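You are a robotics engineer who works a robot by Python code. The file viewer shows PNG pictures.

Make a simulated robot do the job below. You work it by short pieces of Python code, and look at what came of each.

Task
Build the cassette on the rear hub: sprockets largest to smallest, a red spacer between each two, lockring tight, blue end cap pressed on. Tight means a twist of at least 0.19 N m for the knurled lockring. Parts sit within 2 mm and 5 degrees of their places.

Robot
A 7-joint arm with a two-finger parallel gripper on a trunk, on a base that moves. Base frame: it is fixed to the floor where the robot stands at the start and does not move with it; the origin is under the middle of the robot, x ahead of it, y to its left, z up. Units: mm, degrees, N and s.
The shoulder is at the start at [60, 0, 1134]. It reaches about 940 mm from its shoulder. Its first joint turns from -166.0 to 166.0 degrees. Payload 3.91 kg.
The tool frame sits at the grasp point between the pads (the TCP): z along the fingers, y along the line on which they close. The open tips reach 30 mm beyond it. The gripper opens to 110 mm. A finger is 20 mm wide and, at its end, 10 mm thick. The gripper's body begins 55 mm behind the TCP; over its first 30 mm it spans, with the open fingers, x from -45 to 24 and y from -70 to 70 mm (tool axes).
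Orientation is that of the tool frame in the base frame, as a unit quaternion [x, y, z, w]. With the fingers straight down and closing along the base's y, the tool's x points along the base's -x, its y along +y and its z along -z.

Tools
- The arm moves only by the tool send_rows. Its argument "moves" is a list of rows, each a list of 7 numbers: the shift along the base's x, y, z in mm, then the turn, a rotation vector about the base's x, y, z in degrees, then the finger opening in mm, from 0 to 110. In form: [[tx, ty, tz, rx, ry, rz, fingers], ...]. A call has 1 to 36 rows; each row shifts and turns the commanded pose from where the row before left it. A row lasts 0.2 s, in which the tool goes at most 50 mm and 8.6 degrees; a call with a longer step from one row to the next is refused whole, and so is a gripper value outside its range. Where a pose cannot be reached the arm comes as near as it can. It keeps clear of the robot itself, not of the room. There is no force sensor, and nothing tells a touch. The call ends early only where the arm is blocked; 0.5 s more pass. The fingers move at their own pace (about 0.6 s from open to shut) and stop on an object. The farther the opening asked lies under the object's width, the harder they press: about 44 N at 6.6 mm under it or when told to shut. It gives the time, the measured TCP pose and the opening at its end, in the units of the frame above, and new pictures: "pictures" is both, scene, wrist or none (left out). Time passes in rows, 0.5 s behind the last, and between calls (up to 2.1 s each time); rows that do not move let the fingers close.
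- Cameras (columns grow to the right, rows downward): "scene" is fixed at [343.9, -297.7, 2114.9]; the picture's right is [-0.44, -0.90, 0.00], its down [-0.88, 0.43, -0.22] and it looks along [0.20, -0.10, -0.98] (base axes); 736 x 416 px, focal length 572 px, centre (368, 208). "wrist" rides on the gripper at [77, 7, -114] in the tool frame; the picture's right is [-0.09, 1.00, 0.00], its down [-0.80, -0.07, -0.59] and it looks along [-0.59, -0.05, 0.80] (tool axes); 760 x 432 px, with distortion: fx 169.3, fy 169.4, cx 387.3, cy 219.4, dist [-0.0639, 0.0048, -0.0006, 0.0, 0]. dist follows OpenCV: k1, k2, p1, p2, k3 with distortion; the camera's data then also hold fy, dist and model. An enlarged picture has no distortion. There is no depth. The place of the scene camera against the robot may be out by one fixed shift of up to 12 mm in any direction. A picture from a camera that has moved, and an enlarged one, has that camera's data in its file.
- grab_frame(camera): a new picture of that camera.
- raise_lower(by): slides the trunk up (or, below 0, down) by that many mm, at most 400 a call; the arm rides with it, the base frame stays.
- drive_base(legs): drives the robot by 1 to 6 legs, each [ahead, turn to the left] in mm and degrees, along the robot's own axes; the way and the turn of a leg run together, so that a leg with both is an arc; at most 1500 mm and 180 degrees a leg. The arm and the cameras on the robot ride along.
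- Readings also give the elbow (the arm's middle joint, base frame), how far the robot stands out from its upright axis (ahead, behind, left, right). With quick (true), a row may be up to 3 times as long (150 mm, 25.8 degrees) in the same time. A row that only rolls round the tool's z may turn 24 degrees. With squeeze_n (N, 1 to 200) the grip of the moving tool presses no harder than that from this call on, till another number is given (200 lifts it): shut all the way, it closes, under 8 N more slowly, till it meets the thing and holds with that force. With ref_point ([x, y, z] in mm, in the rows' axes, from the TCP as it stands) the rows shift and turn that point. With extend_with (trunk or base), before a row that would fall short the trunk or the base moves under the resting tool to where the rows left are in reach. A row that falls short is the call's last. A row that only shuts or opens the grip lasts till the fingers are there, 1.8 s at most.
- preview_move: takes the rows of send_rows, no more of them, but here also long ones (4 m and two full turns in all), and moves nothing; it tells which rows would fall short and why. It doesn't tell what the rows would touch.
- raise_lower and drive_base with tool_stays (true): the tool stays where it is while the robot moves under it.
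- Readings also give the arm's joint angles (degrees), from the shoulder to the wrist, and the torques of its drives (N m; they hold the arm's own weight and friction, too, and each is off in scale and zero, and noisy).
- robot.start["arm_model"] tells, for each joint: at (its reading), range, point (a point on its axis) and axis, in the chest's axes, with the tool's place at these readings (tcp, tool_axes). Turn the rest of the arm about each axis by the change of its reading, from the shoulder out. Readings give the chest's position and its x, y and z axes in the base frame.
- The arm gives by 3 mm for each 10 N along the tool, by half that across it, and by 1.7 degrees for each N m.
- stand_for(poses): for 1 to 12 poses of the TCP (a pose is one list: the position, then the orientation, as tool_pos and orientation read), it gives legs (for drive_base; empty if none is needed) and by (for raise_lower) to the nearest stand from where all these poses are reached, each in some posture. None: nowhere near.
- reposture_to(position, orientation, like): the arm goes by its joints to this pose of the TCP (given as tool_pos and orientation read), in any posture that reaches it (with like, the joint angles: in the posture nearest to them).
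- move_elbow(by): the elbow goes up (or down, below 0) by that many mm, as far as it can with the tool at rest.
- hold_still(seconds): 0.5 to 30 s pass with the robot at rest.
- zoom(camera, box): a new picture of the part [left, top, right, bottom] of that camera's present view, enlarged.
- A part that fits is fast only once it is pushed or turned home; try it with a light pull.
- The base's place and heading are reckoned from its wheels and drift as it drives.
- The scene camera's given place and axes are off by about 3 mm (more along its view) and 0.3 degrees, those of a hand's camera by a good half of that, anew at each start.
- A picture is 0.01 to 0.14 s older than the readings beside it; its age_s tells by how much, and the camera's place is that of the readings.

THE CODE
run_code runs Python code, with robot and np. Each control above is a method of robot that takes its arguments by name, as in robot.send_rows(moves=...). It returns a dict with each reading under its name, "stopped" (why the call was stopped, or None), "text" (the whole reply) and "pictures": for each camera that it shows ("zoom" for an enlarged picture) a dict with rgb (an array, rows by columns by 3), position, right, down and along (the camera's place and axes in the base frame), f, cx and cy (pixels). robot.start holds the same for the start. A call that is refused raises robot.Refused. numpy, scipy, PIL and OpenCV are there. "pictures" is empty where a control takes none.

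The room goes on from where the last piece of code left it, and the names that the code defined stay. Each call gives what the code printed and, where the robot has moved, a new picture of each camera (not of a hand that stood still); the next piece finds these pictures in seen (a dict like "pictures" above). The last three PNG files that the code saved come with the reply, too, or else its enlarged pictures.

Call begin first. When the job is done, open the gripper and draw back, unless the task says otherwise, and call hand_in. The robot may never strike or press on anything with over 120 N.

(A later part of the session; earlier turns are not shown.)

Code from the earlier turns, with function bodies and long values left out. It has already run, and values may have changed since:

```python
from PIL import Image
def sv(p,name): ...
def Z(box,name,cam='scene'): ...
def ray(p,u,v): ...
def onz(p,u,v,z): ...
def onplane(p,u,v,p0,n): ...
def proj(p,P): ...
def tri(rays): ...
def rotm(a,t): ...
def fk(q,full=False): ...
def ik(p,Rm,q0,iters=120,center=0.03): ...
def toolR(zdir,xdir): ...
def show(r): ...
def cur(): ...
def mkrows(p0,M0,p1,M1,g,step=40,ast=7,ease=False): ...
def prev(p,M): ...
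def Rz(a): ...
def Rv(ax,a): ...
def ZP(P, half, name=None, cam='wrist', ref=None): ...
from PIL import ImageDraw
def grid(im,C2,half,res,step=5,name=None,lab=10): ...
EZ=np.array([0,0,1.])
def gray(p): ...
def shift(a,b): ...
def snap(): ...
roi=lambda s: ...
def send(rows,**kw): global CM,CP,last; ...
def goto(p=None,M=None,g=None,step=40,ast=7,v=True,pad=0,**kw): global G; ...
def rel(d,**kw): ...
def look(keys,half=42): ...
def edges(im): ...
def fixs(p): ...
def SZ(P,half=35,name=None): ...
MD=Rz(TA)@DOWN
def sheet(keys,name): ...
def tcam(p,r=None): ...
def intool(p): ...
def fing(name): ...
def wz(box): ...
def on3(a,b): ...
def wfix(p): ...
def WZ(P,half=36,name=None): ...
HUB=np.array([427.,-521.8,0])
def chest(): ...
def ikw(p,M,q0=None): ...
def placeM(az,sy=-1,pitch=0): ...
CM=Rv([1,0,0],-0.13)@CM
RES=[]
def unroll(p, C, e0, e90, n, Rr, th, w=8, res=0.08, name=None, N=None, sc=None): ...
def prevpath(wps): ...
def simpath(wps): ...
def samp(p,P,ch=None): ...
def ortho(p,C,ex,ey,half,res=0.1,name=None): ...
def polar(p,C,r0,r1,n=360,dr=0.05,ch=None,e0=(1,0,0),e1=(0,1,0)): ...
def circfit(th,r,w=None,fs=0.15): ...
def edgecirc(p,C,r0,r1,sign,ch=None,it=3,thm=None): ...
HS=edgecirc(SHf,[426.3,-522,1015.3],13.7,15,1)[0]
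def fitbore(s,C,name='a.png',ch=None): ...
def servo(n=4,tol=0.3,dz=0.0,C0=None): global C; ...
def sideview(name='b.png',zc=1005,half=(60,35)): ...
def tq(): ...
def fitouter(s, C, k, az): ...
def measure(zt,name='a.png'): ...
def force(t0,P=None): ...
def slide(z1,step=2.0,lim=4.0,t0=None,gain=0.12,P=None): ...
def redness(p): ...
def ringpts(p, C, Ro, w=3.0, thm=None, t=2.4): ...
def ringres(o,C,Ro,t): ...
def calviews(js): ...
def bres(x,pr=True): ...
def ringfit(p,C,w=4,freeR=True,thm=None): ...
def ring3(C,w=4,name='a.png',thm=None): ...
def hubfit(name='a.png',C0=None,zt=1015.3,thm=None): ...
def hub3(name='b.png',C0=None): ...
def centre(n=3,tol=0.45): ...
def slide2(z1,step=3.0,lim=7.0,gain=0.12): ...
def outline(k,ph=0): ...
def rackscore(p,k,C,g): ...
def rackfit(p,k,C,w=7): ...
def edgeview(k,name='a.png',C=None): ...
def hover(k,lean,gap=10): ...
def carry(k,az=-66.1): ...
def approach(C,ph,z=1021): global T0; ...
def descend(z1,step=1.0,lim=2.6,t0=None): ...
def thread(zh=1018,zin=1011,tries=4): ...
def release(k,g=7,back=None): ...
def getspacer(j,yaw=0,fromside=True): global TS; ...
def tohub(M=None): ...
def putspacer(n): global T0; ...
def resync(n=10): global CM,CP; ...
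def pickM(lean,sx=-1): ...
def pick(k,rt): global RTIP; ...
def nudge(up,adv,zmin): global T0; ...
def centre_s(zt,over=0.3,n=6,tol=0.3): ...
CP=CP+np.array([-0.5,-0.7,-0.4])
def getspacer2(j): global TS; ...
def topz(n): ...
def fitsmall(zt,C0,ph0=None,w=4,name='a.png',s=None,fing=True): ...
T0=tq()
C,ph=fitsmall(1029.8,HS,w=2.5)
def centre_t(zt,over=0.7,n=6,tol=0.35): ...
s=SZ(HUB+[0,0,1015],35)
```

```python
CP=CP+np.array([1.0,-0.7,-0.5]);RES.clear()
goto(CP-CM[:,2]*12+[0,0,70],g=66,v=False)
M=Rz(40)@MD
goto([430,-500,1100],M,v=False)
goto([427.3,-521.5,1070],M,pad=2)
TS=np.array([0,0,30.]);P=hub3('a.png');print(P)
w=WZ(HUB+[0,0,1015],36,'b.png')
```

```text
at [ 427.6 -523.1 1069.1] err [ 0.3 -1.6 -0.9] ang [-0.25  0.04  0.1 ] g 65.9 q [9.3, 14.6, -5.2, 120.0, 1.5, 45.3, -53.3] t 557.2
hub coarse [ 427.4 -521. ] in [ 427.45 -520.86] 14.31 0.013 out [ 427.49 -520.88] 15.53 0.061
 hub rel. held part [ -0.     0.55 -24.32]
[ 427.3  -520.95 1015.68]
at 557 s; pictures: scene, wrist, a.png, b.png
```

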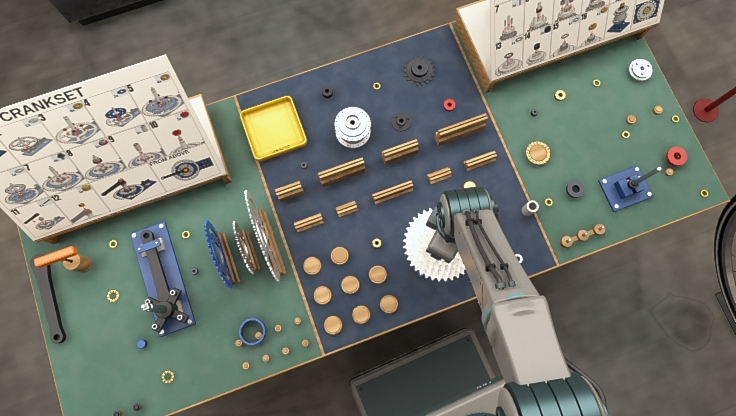

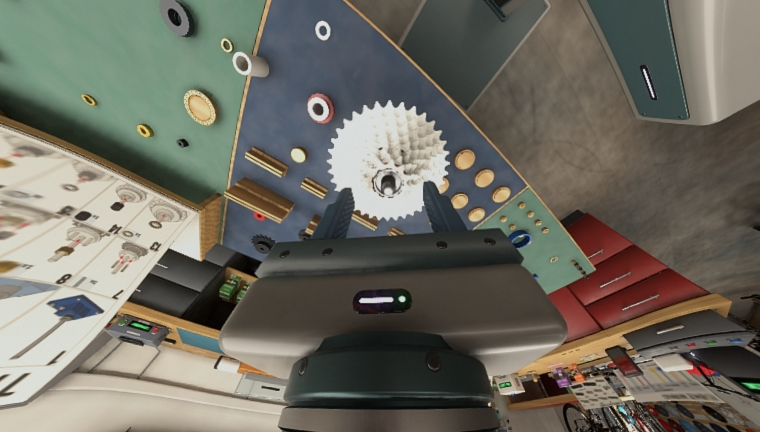

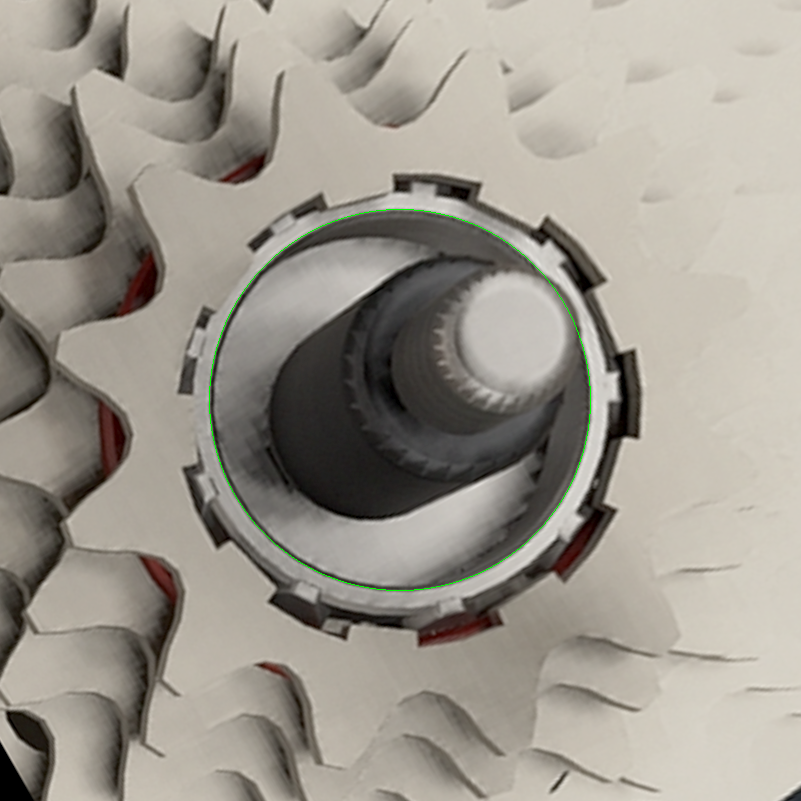

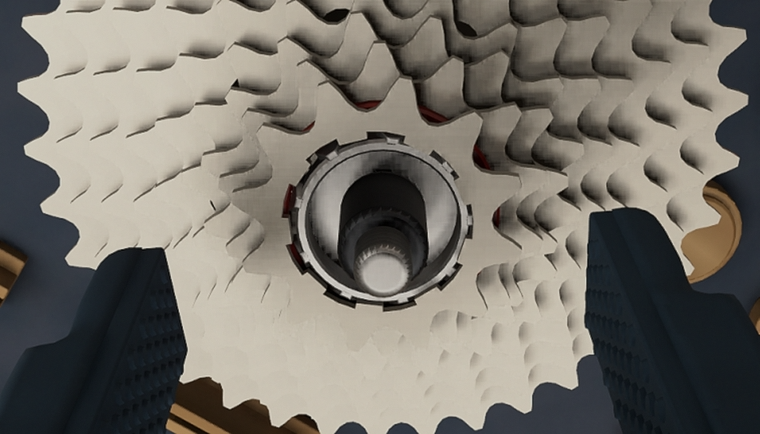

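```python
yt=CM[:,1].copy()
goto(np.r_[P[:2],1046]+3*yt,step=8,pad=2);P=hub3(None)
goto(np.r_[P[:2],P[2]-3.2+30]+3*yt,step=2,pad=2);P=hub3(None);T0=tq()
for i in range(12):
    rel(0.6*yt,v=False);F=force(T0,CP+CM@TS);print(i,F,round(F@yt,2))
    if F@yt<-2.5:break
P=hub3('a.png');w=WZ(HUB+[0,0,1015],36,'b.png')
```

```text
at [ 424.9 -517.7 1045. ] err [-0.69  0.78 -1.  ] ang [-0.36  0.01  0.1 ] g 65.9 q [9.1, 16.6, -4.9, 122.0, 1.8, 41.3, -53.0] t 558.5
hub coarse [ 427.6 -523. ] in [ 427.54 -522.79] 14.29 0.012 out [ 427.58 -522.82] 15.49 0.139
 hub rel. held part [ 1.9  -4.33 -0.61]
at [ 425.1 -518.8 1040.9] err [-0.69  1.54 -1.29] ang [-0.36  0.01  0.1 ] g 65.9 q [9.4, 17.2, -4.9, 122.0, 1.9, 40.8, -53.4] t 559.6
hub coarse [ 427.4 -522.2] in [ 427.59 -522.13] 14.27 0.018 out [ 427.61 -522.17] 15.5 0.156
 hub rel. held part [ 1.87 -1.76  2.97]
0 [-0.14 -0.03 -0.3 ] 0.06
1 [ 0.06 -0.25 -0.37] -0.24
2 [-0.38 -0.1   0.71] 0.13
3 [ 0.14 -0.05 -0.17] -0.12
4 [-0.16 -0.12  0.76] -0.01
5 [-0.05 -0.37 -0.1 ] -0.27
6 [ 0.25 -0.08 -1.  ] -0.21
7 [-0.4   0.07 -0.11] 0.28
8 [ 0.28 -0.44  0.88] -0.52
9 [ 0.56 -0.35  0.2 ] -0.6
10 [ 1.23 -1.06  0.58] -1.57
11 [ 1.36 -1.54  0.66] -2.04
hub coarse [ 426.6 -520.4] in [ 426.57 -520.36] 14.21 0.013 out [ 426.55 -520.34] 15.46 0.063
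 hub rel. held part [ 5.22 -5.78  2.43]
at 565 s; pictures: scene, wrist, a.png, b.png
```

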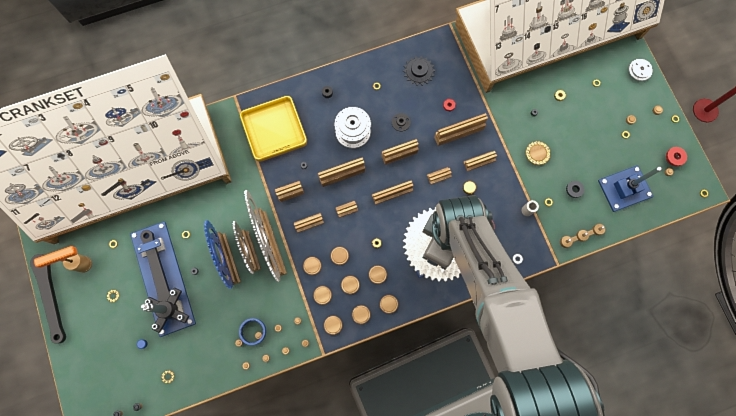

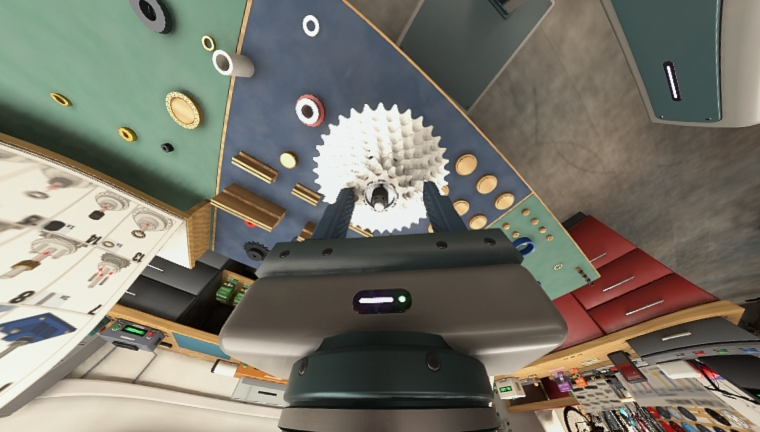

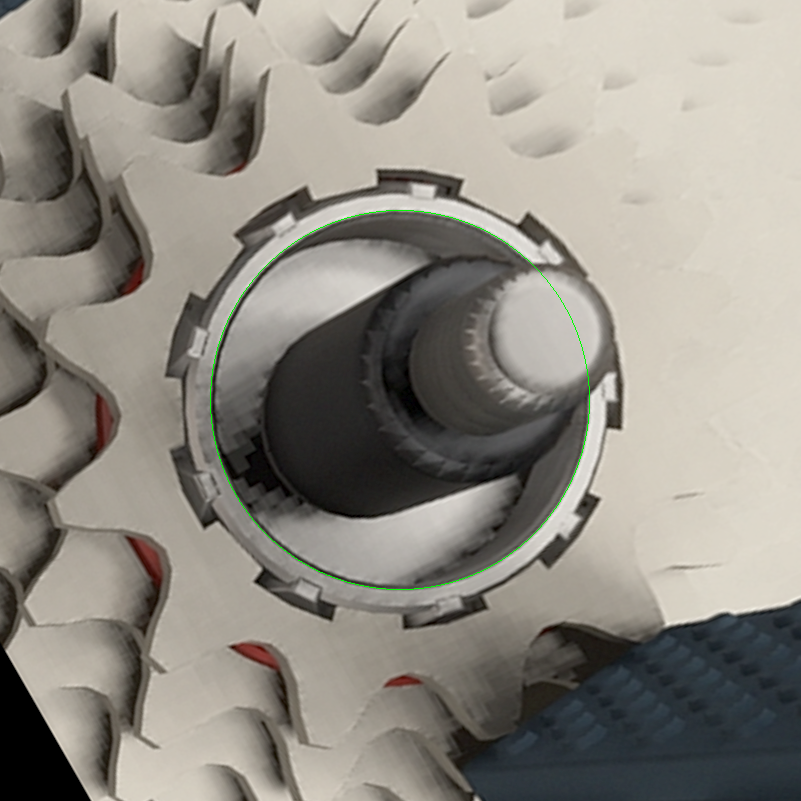

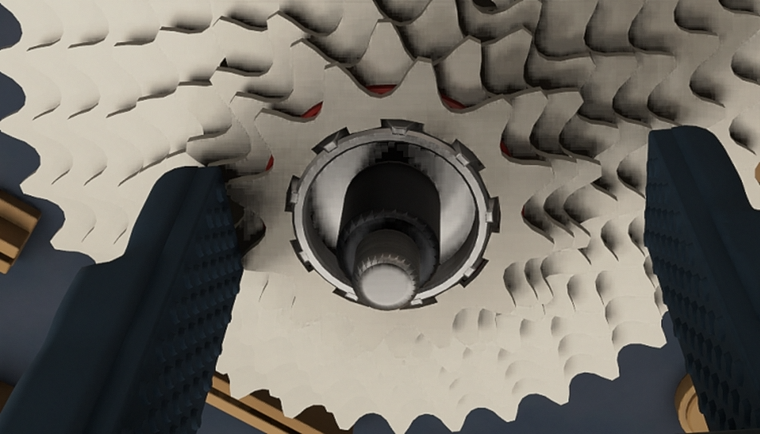

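```python
rel(-5*yt,step=2,v=False);goto([CP[0],CP[1],1100],step=20,v=False)
MP=placeM(-66.1,-1)
goto(HUB+[0,0,1100]-MP[:,2]*95,MP,g=60,v=False)
goto(HUB+[0,0,1021]-MP[:,2]*95,MP,pad=2)
sideview('a.png',zc=1005,half=(80,35))
s=SZ(HUB+[0,0,1015],35);C,ph=fitsmall(1015.1,HS,ph0=-176,w=1.5,s=s,fing=False,name='b.png')
```

```text
at [ 389.9 -433.9 1020.4] err [ 1.39  1.05 -0.6 ] ang [-0.65 -0.47 -0.06] g 59.2 q [-33.9, 46.3, -1.1, 138.1, -83.8, 89.5, 94.3] t 570.6
small [ 426.21 -522.01 1015.1 ] d [0.08 0.  ] groove 2.7 score 28.4
at 571 s; pictures: scene, wrist, a.png, b.png
```

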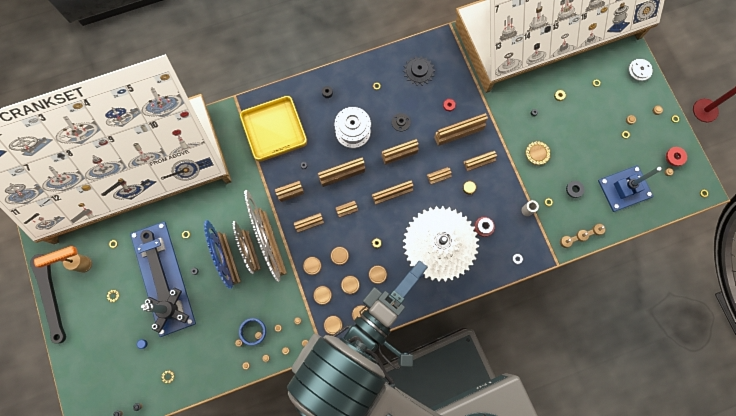

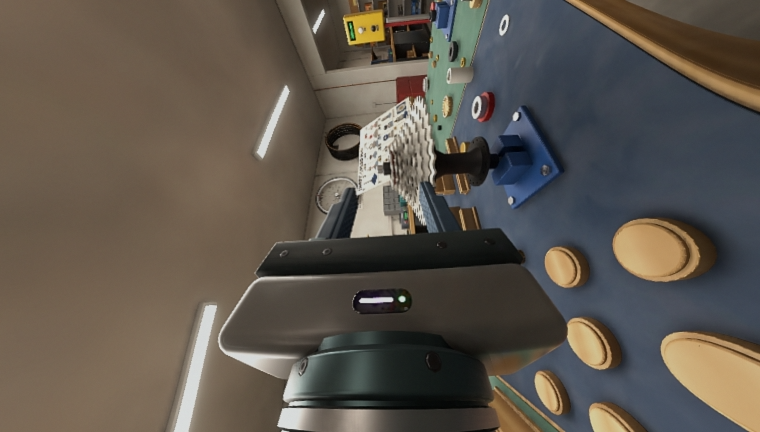

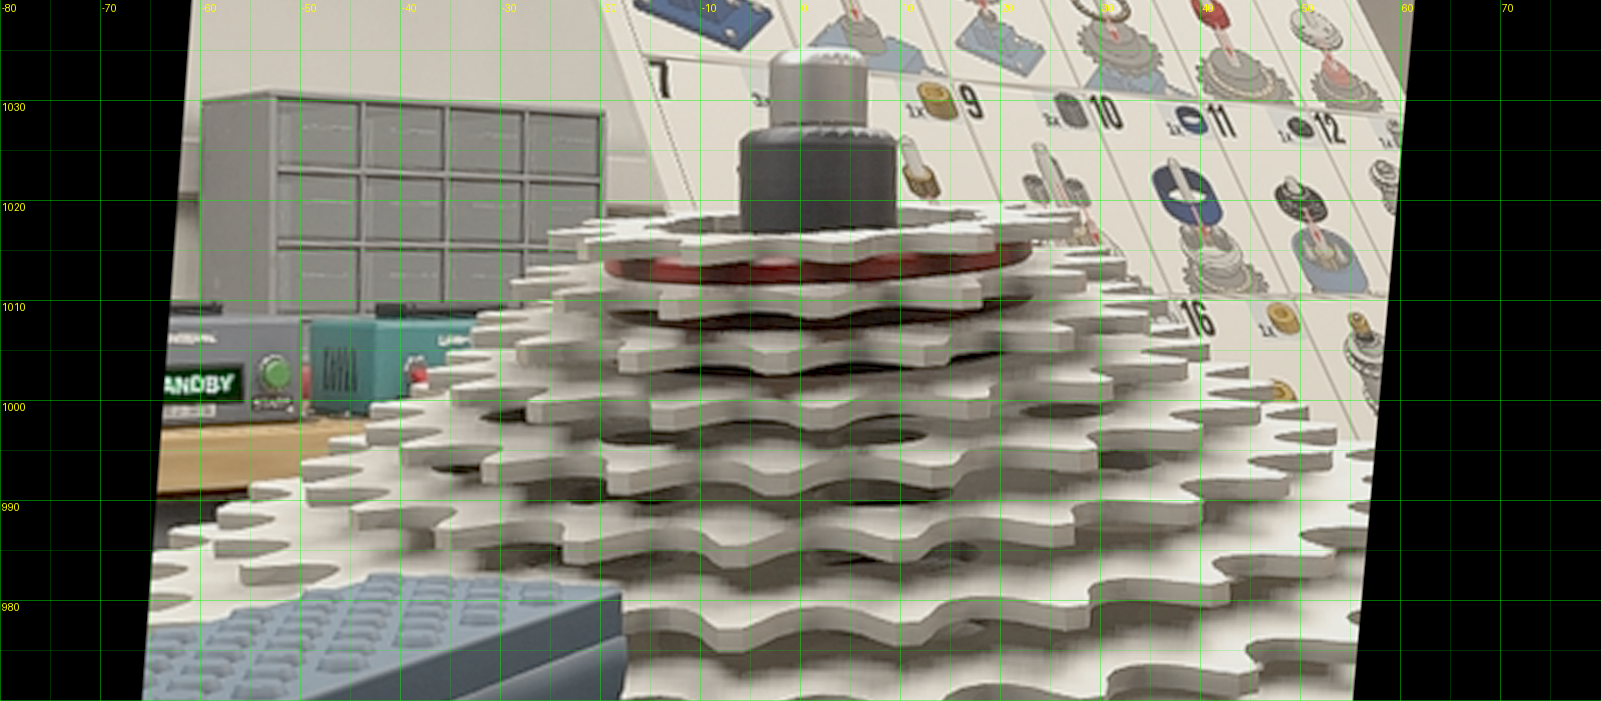

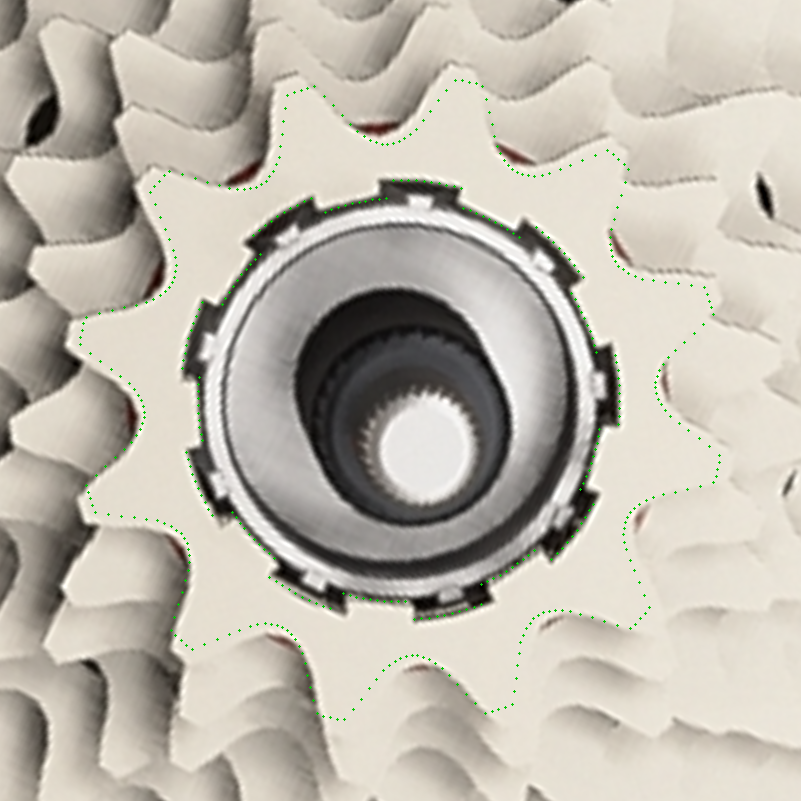

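```python
T1=tq()
rel([0,0,8],step=3,v=False);goto(g=10,pad=2);print('force change',force(T1))
goto(HUB+[0,0,1021]-MP[:,2]*115,MP,pad=2)
sideview('a.png',zc=1005,half=(80,35))
s=SZ(HUB+[0,0,1015],35,'c.png');C,ph=fitsmall(1015.1,HS,ph0=-176,w=1.5,s=s,fing=False,name='b.png')
```

```text
at [ 388.5 -435.1 1028.1] err [-0.01 -0.15 -0.9 ] ang [-0.19  0.12 -0.07] g 9.2 q [-33.8, 44.3, -0.9, 139.0, -83.8, 89.1, 93.2] t 572.7
force change [-0.97  0.11 -5.76]
at [ 381.6 -416.4 1020.5] err [ 1.19  0.26 -0.5 ] ang [-0.18  0.05 -0.15] g 9.2 q [-35.8, 45.7, 0.8, 138.0, -80.6, 90.0, 93.7] t 573.5
small [ 426.05 -522.15 1015.1 ] d [-0.08 -0.14] groove 4.2 score 35.9
at 573 s; pictures: scene, wrist, a.png, c.png, b.png
```

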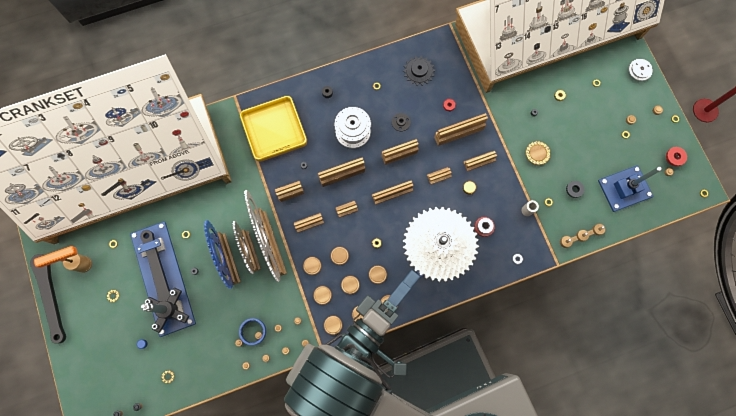

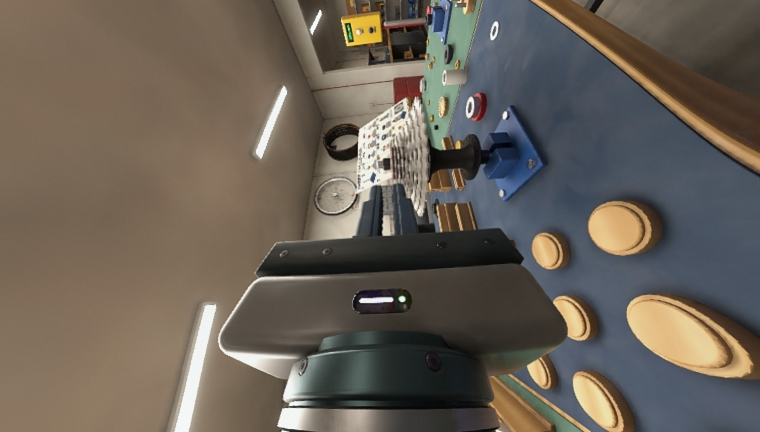

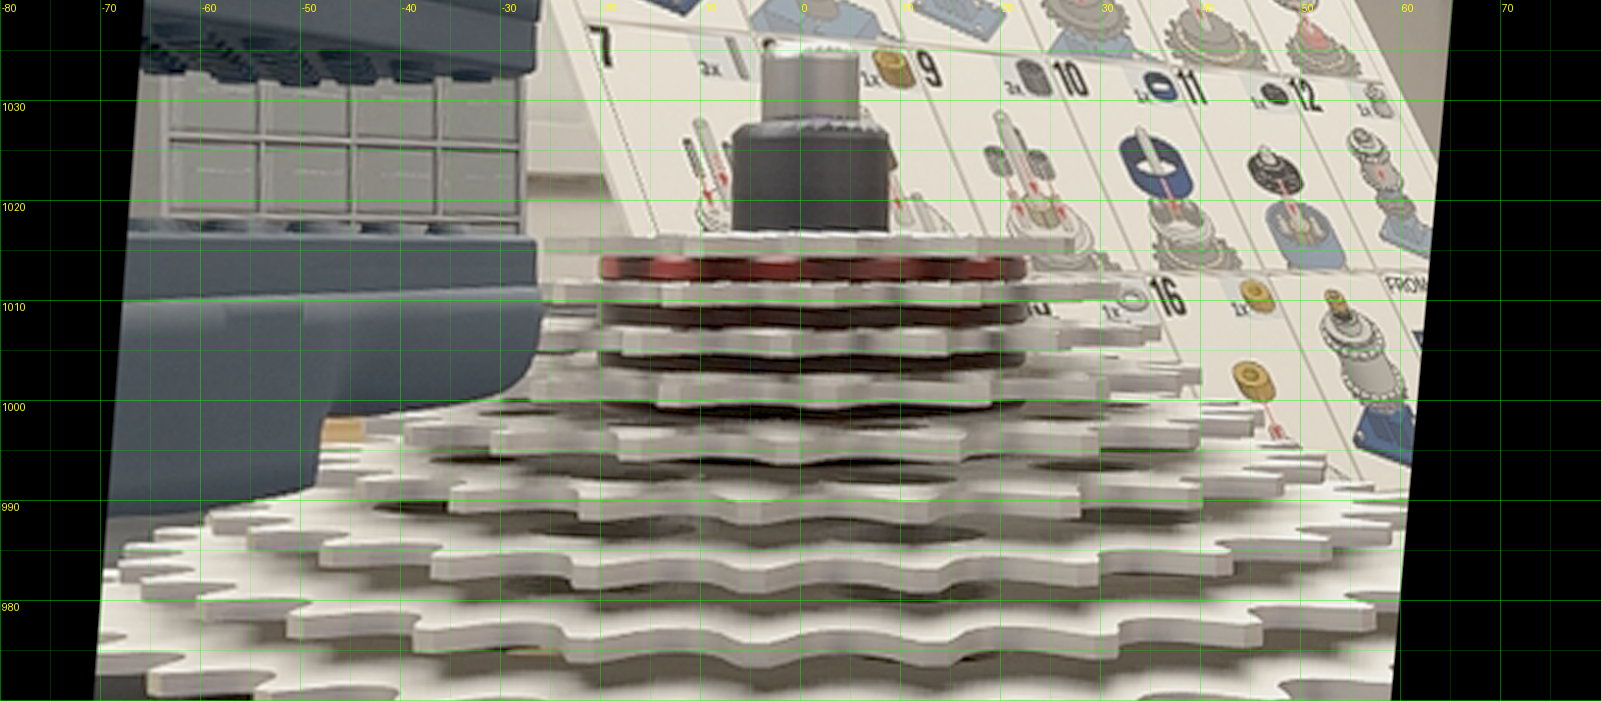

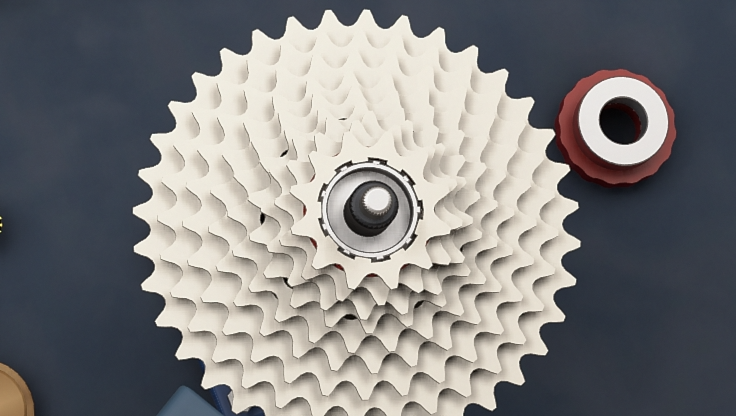

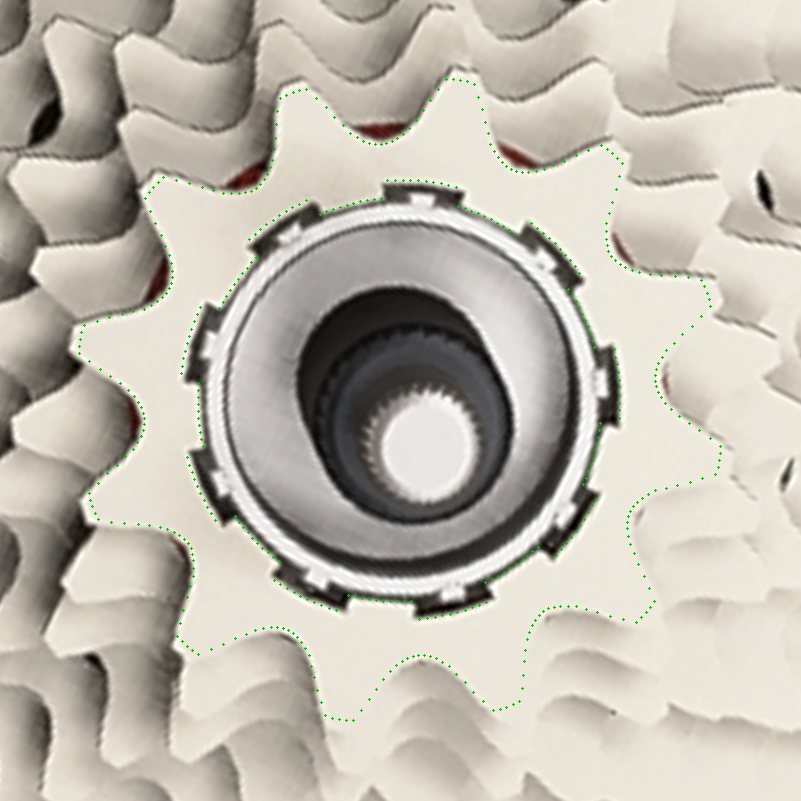

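```python
goto(CP+[0,0,90],v=False)
goto([450,-520,1130],MD,g=56,v=False)
ML=Rz(-60)@MD
goto([430,-780,1090],ML,v=False)
goto([420,-860,1060],ML,pad=2)
LK=np.array([416,-874,860.])
LA=WZ(LK,36,'a.png');AX1=WZ([385,-990,950],70,'b.png')
```

```text
at [ 420.8 -861.5 1060.5] err [ 0.8 -1.5  0.5] ang [ 0.19 -0.12  0.3 ] g 56.3 q [34.5, 41.7, -20.4, 78.5, 15.3, 62.6, 4.6] t 581.1
at 581 s; pictures: scene, wrist, a.png, b.png
```

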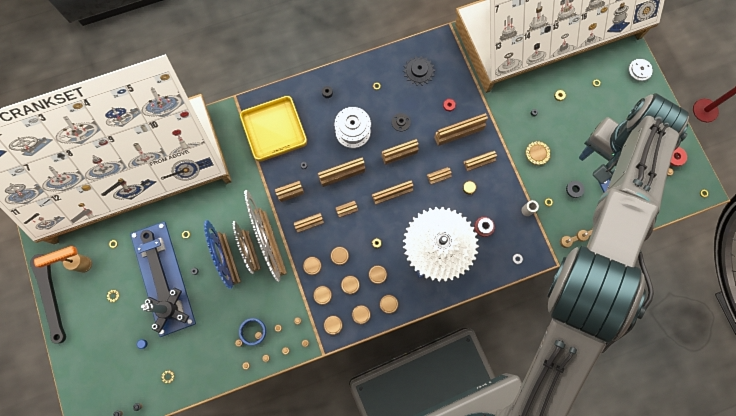

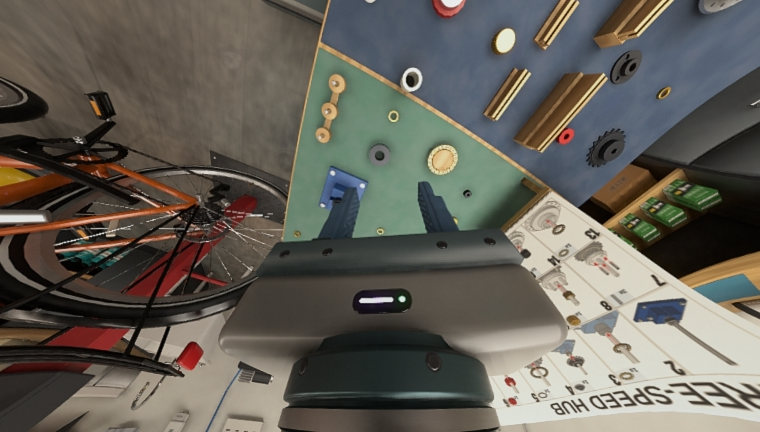

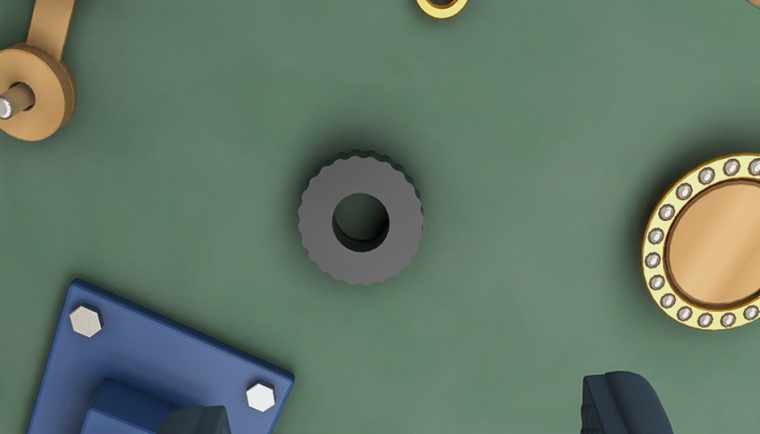

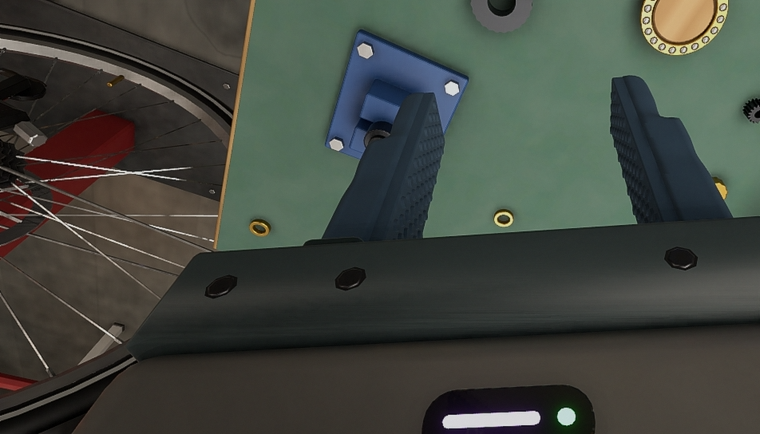

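```python
goto([418,-874,925],ML,pad=2)
LB=WZ(LK,36,'a.png')
LS=fixs(robot.zoom(camera='scene',box=[520,160,630,222])['pictures']['zoom'])
def greyness(p):
    f=p['rgb'].astype(np.float32);return np.minimum(f[...,0],f[...,2])-2*np.maximum(f[...,1]-(f[...,0]+f[...,2])/2,0)
def lockfit(p,z,C0=None,w=4):
    C=np.r_[(LK if C0 is None else C0)[:2],z];ch=greyness(p)
    C,r,e=edgecirc(p,C,max(3,8.7-w),8.7+w,1,ch=ch);C,r,e=edgecirc(p,C,r-1,r+1,1,ch=ch)
    C2,r2,e2=edgecirc(p,C,17,22,-1,ch=ch)
    return C,r,C2,r2
for z in (856,860,864):
    for p in (LA,LB):
        C,r,C2,r2=lockfit(p,z);print(z,C,round(r,2),C2,round(r2,2))
```

```text
at [ 417.1 -872.7  925.7] err [-0.9  1.3  0.7] ang [ 0.19 -0.12  0.3 ] g 56.3 q [37.4, 53.3, -17.3, 80.2, 18.4, 49.4, 1.8] t 582.4
856 [ 410.27 -877.16  856.  ] 9.1 [ 410.29 -877.18  856.  ] 19.59
856 [ 411.23 -878.71  856.  ] 9.17 [ 411.27 -878.76  856.  ] 19.62
860 [ 414.43 -879.01  860.  ] 7.51 [ 415.34 -878.93  860.  ] 19.91
860 [ 410.8  -877.03  860.  ] 8.97 [ 410.88 -877.14  860.  ] 19.24
864 [ 415.78 -874.9   864.  ] 7.77 [ 415.74 -874.76  864.  ] 19.65
864 [ 410.37 -875.35  864.  ] 8.77 [ 410.42 -875.41  864.  ] 18.78
at 582 s; pictures: scene, wrist, a.png
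```

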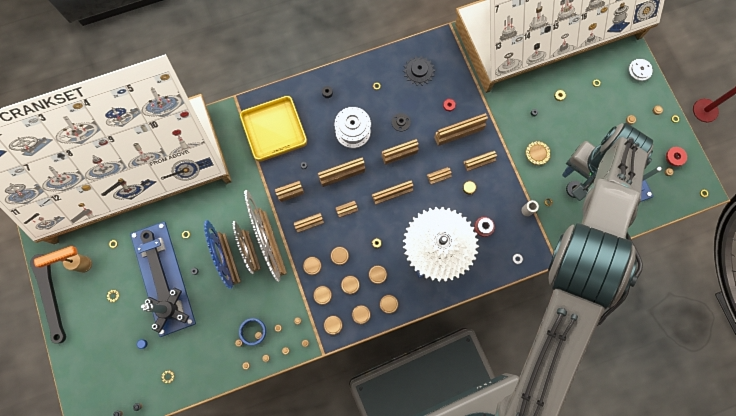

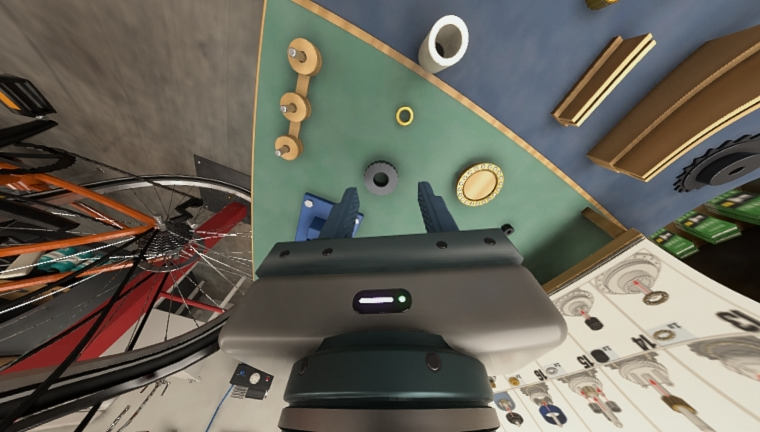

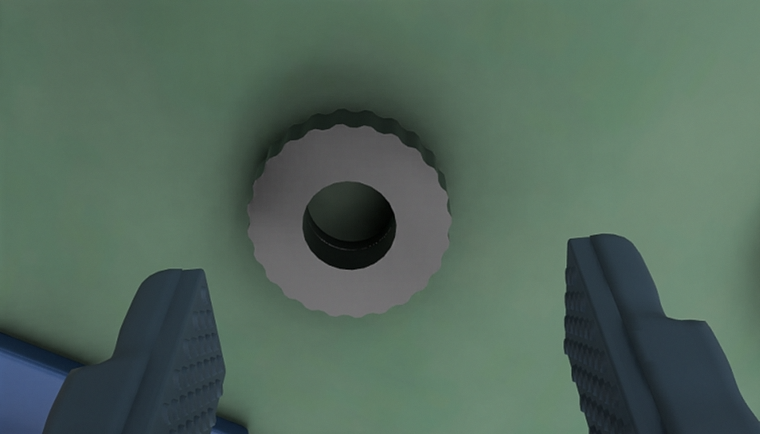

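```python
LK=np.array([411,-877.8,858.])
goto([411,-877.8,893],ML,pad=2,step=15)
LC=WZ(LK,36,'a.png');C,r,C2,r2=lockfit(LC,858,w=2.5);print(C,r,C2,r2)
xt=CM[:,0];yt=CM[:,1]
a=ortho(LC,C2+xt*r2-[0,0,5],yt,EZ,(12,12),0.04);b=ortho(LC,C2-xt*r-[0,0,5],yt,EZ,(12,12),0.04)
f=lambda im:np.array(grid((255*(im/255.)**0.5).astype(np.uint8),(0,853),12,0.04,step=2,lab=2))
Image.fromarray(np.hstack([f(a),f(b)])).save('b.png')
```

```text
at [ 413.  -877.7  892.9] err [ 2.   0.1 -0.1] ang [ 0.1  -0.06  0.3 ] g 56.3 q [38.6, 56.2, -16.4, 80.3, 19.1, 46.3, 0.6] t 583.4
[ 410.78 -878.41  858.  ] 9.159315625193308 [ 410.81 -878.43  858.  ] 19.538810087599167
at 583 s; pictures: scene, wrist, a.png, b.png
```

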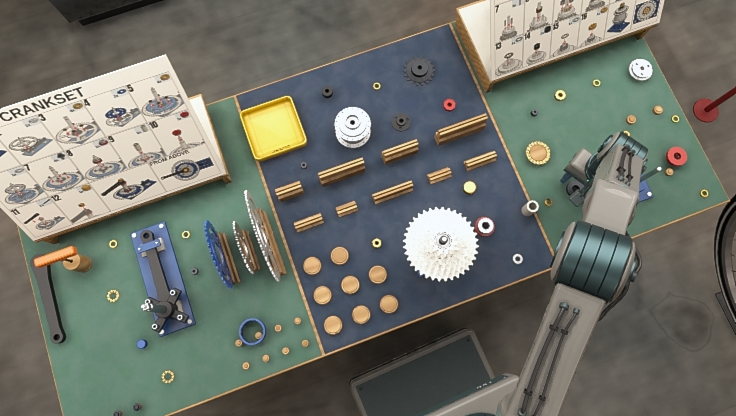

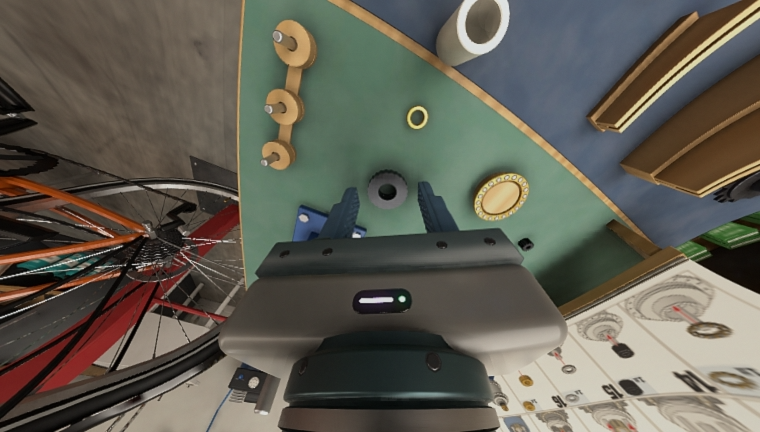

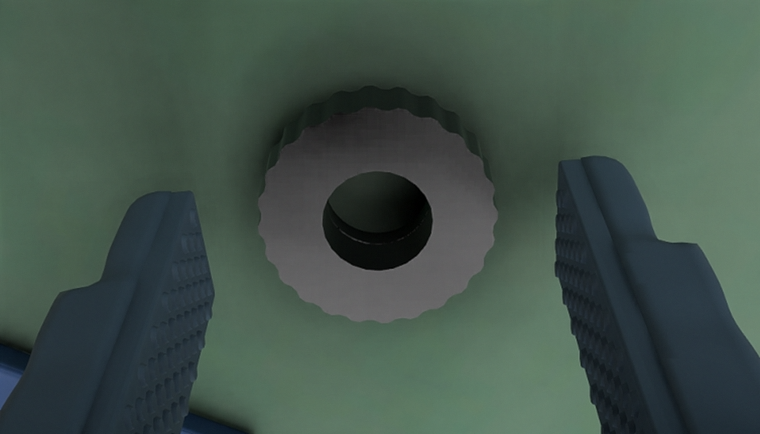

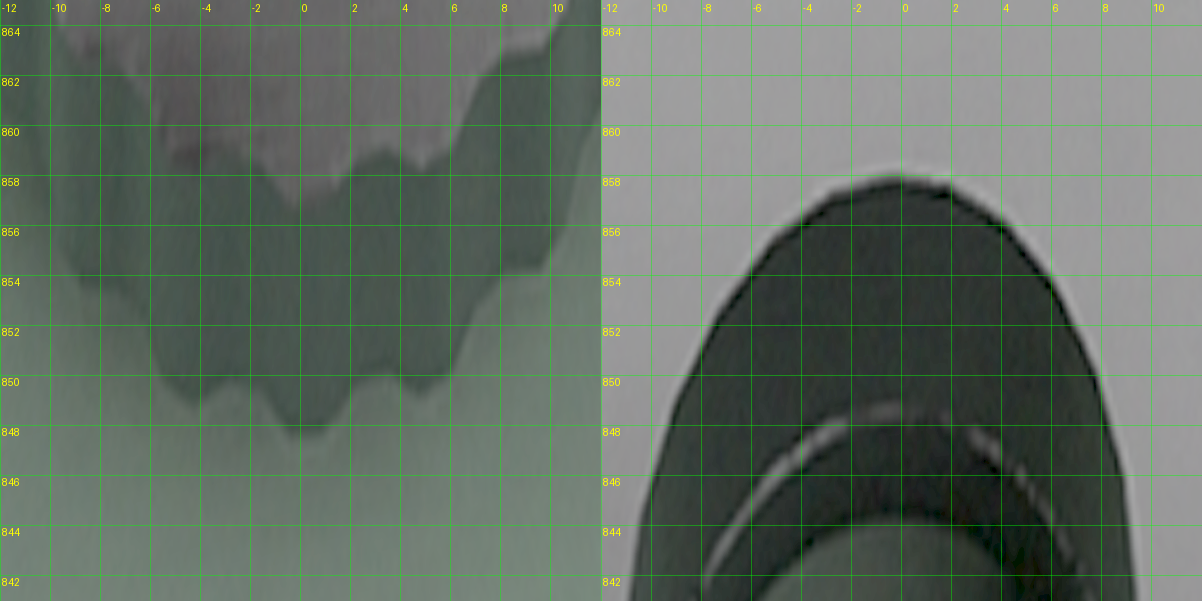

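```python
def lock3(C,w=2.5,name='a.png'):
    p=WZ(C,36,name);C1,r,C2,r2=lockfit(p,C[2],C,w)
    P=p['position']+(C1-p['position'])*9.13/r;t=CM.T@(P-CP);t0=CM.T@(C1-CP)
    print('lock r %.2f %.2f'%(r,r2),'tool(size)',t,'tool(z)',t0);return C1,t0
C,t=lock3(LK)
goto([C[0],C[1],881],step=6,pad=2);C,t=lock3(C)
for i in range(3):
    if abs(t[0])<0.4 and abs(t[1])<0.8:break
    rel(CM@np.r_[t[:2],0]*0.7,v=False,pad=1);C,t=lock3(C)
goto(g=45,v=False);goto(g=0,pad=2,squeeze_n=30)
C,t=lock3(C)
rel([0,0,40],step=10,pad=1);C,TS=lock3(CP+CM@t)
```

```text
lock r 9.16 19.54 tool(size) [-0.21 -0.43 34.52] tool(z) [-0.46 -0.46 35.  ]
at [ 411.9 -878.4  880.5] err [ 1.12  0.01 -0.5 ] ang [ 0.1  -0.06  0.3 ] g 56.3 q [38.9, 57.6, -16.1, 79.8, 19.3, 45.4, 0.4] t 584.5
lock r 9.20 19.77 tool(size) [ 0.97  0.77 21.94] tool(z) [ 0.38  0.73 23.  ]
at [ 412.  -878.6  880.4] err [ 1.22 -0.19 -0.6 ] ang [ 0.19 -0.12  0.3 ] g 37.5 q [38.9, 57.6, -16.1, 79.7, 19.3, 45.4, 0.4] t 586.1
lock r 9.21 19.72 tool(size) [ 1.15 -0.29 21.75] tool(z) [ 0.46 -0.35 23.  ]
at [ 410.  -878.4  921.8] err [-0.78  0.01  0.8 ] ang [0.16 0.03 0.3 ] g 37.5 q [38.4, 53.5, -17.0, 80.6, 18.3, 48.7, 0.9] t 587.4
lock r 9.23 19.80 tool(size) [ 1.24 -0.25 21.45] tool(z) [ 0.39 -0.33 23.  ]
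at 587 s; pictures: scene, wrist, a.png
```

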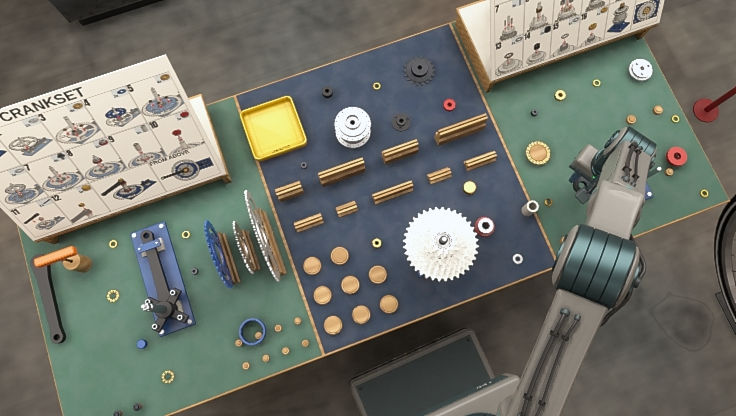

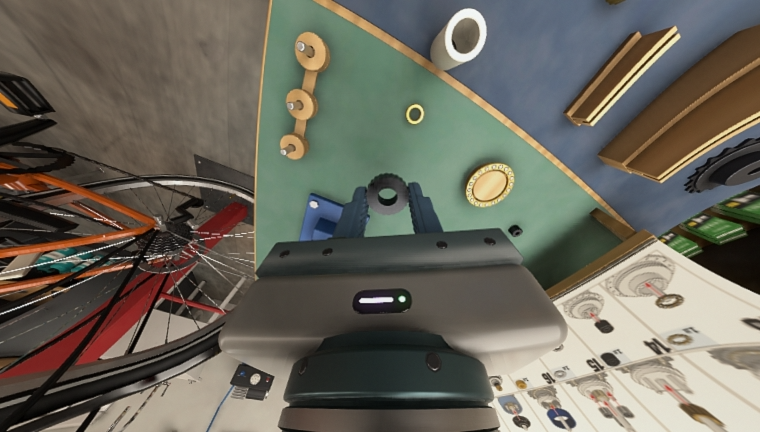

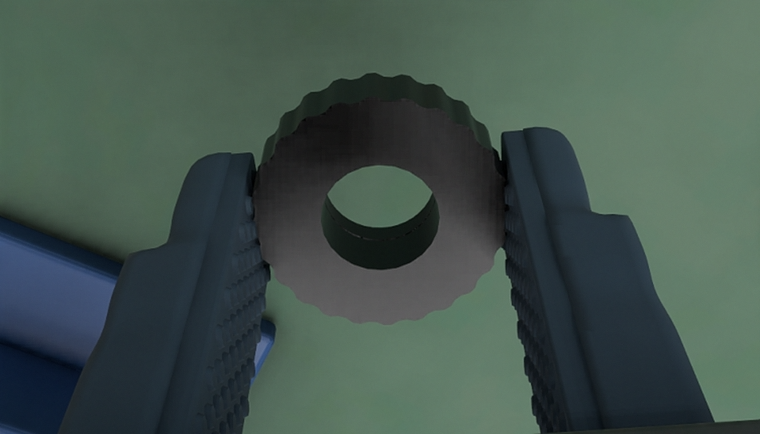

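```python
TS=np.array([0.9,-0.3,22.0])
goto([CP[0],CP[1],1100],v=False)
goto([427,-600,1140],MD,v=False)
goto([427,-521.5,1140],Rz(75)@MD,v=False)
goto([427,-521.5,1135],Rz(145)@MD,pad=2)
P=hub3('a.png');print(P)
```

```text
at [ 427.3 -524.1 1134.2] err [ 0.3 -2.6 -0.8] ang [-0.15 -0.07  0.06] g 37.5 q [25.4, 9.4, 12.5, 114.8, -2.6, 56.1, -154.4] t 596.5
hub coarse [ 426.8 -519.6] in [ 426.76 -519.67] 14.02 0.113 out [ 426.55 -519.94] 15.62 0.179
 hub rel. held part [  -2.12    3.22 -102.  ]
[ 425.76 -518.63 1011.  ]
at 597 s; pictures: scene, wrist, a.png
```

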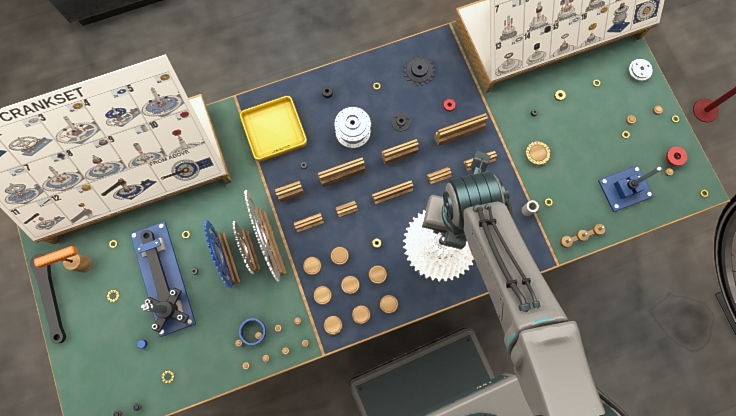

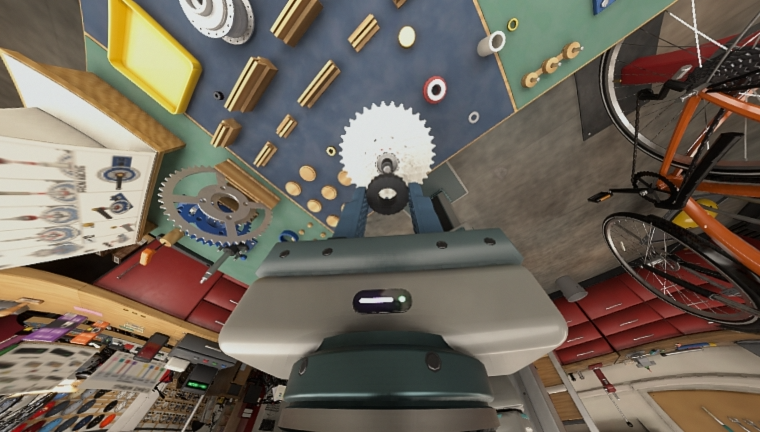

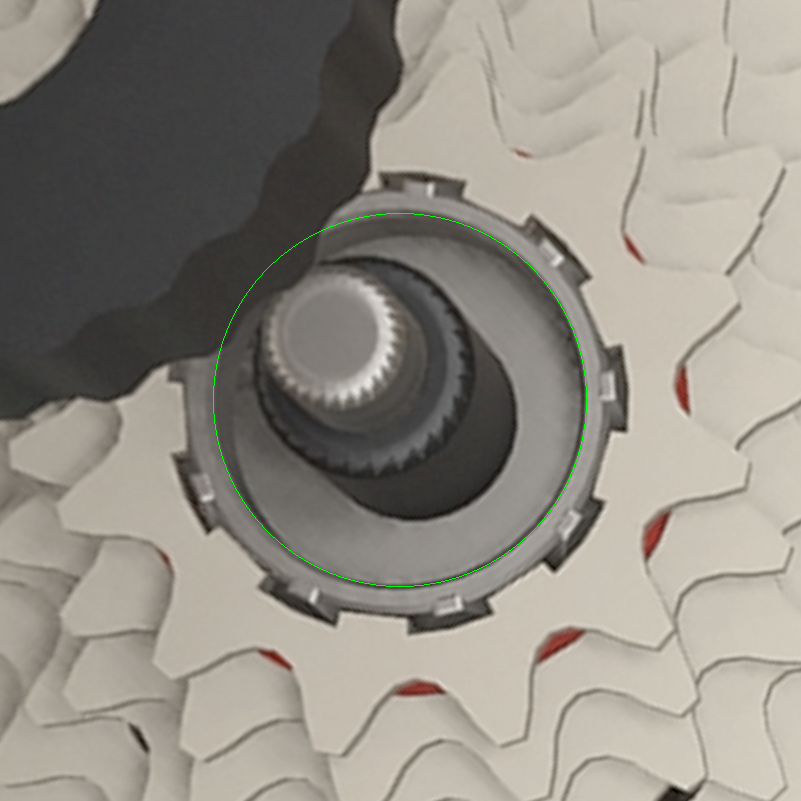

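```python
off=CM@TS
goto([426.8-off[0],-519.7-off[1],1075],step=15,v=False)
goto([CP[0],CP[1],1064],step=5,pad=2);T0=tq()
def lockview(name='a.png'):
    p=WZ(CP+CM@TS,36)
    im=ortho(p,CP+CM@TS,[1,0,0],[0,1,0],30,0.075);I=Image.fromarray((255*(im/255.)**0.6).astype(np.uint8));d=ImageDraw.Draw(I)
    C=CP+CM@TS;tt=np.linspace(0,2*np.pi,60)
    for z,r,col in ((1034,4,(0,255,0)),(1026,7,(255,255,0)),(C[2],9.13,(255,0,0))):
        Q=np.c_[C[0]+r*np.cos(tt),C[1]+r*np.sin(tt),z+0*tt];o=p['position'];Q=o+(Q-o)*((C[2]-o[2])/(z-o[2]))
        d.line([(400+(q[0]-C[0])/0.075,400-(q[1]-C[1])/0.075) for q in Q],fill=col)
    I.save(name);return p
lockview();
```

```text
at [ 426.3 -520.5 1063.7] err [ 0.38 -1.15 -0.3 ] ang [-0.15 -0.07 -0.05] g 37.5 q [24.5, 15.3, 12.1, 120.5, -4.7, 44.6, -152.1] t 599.1
at 599 s; pictures: scene, wrist, a.png
```

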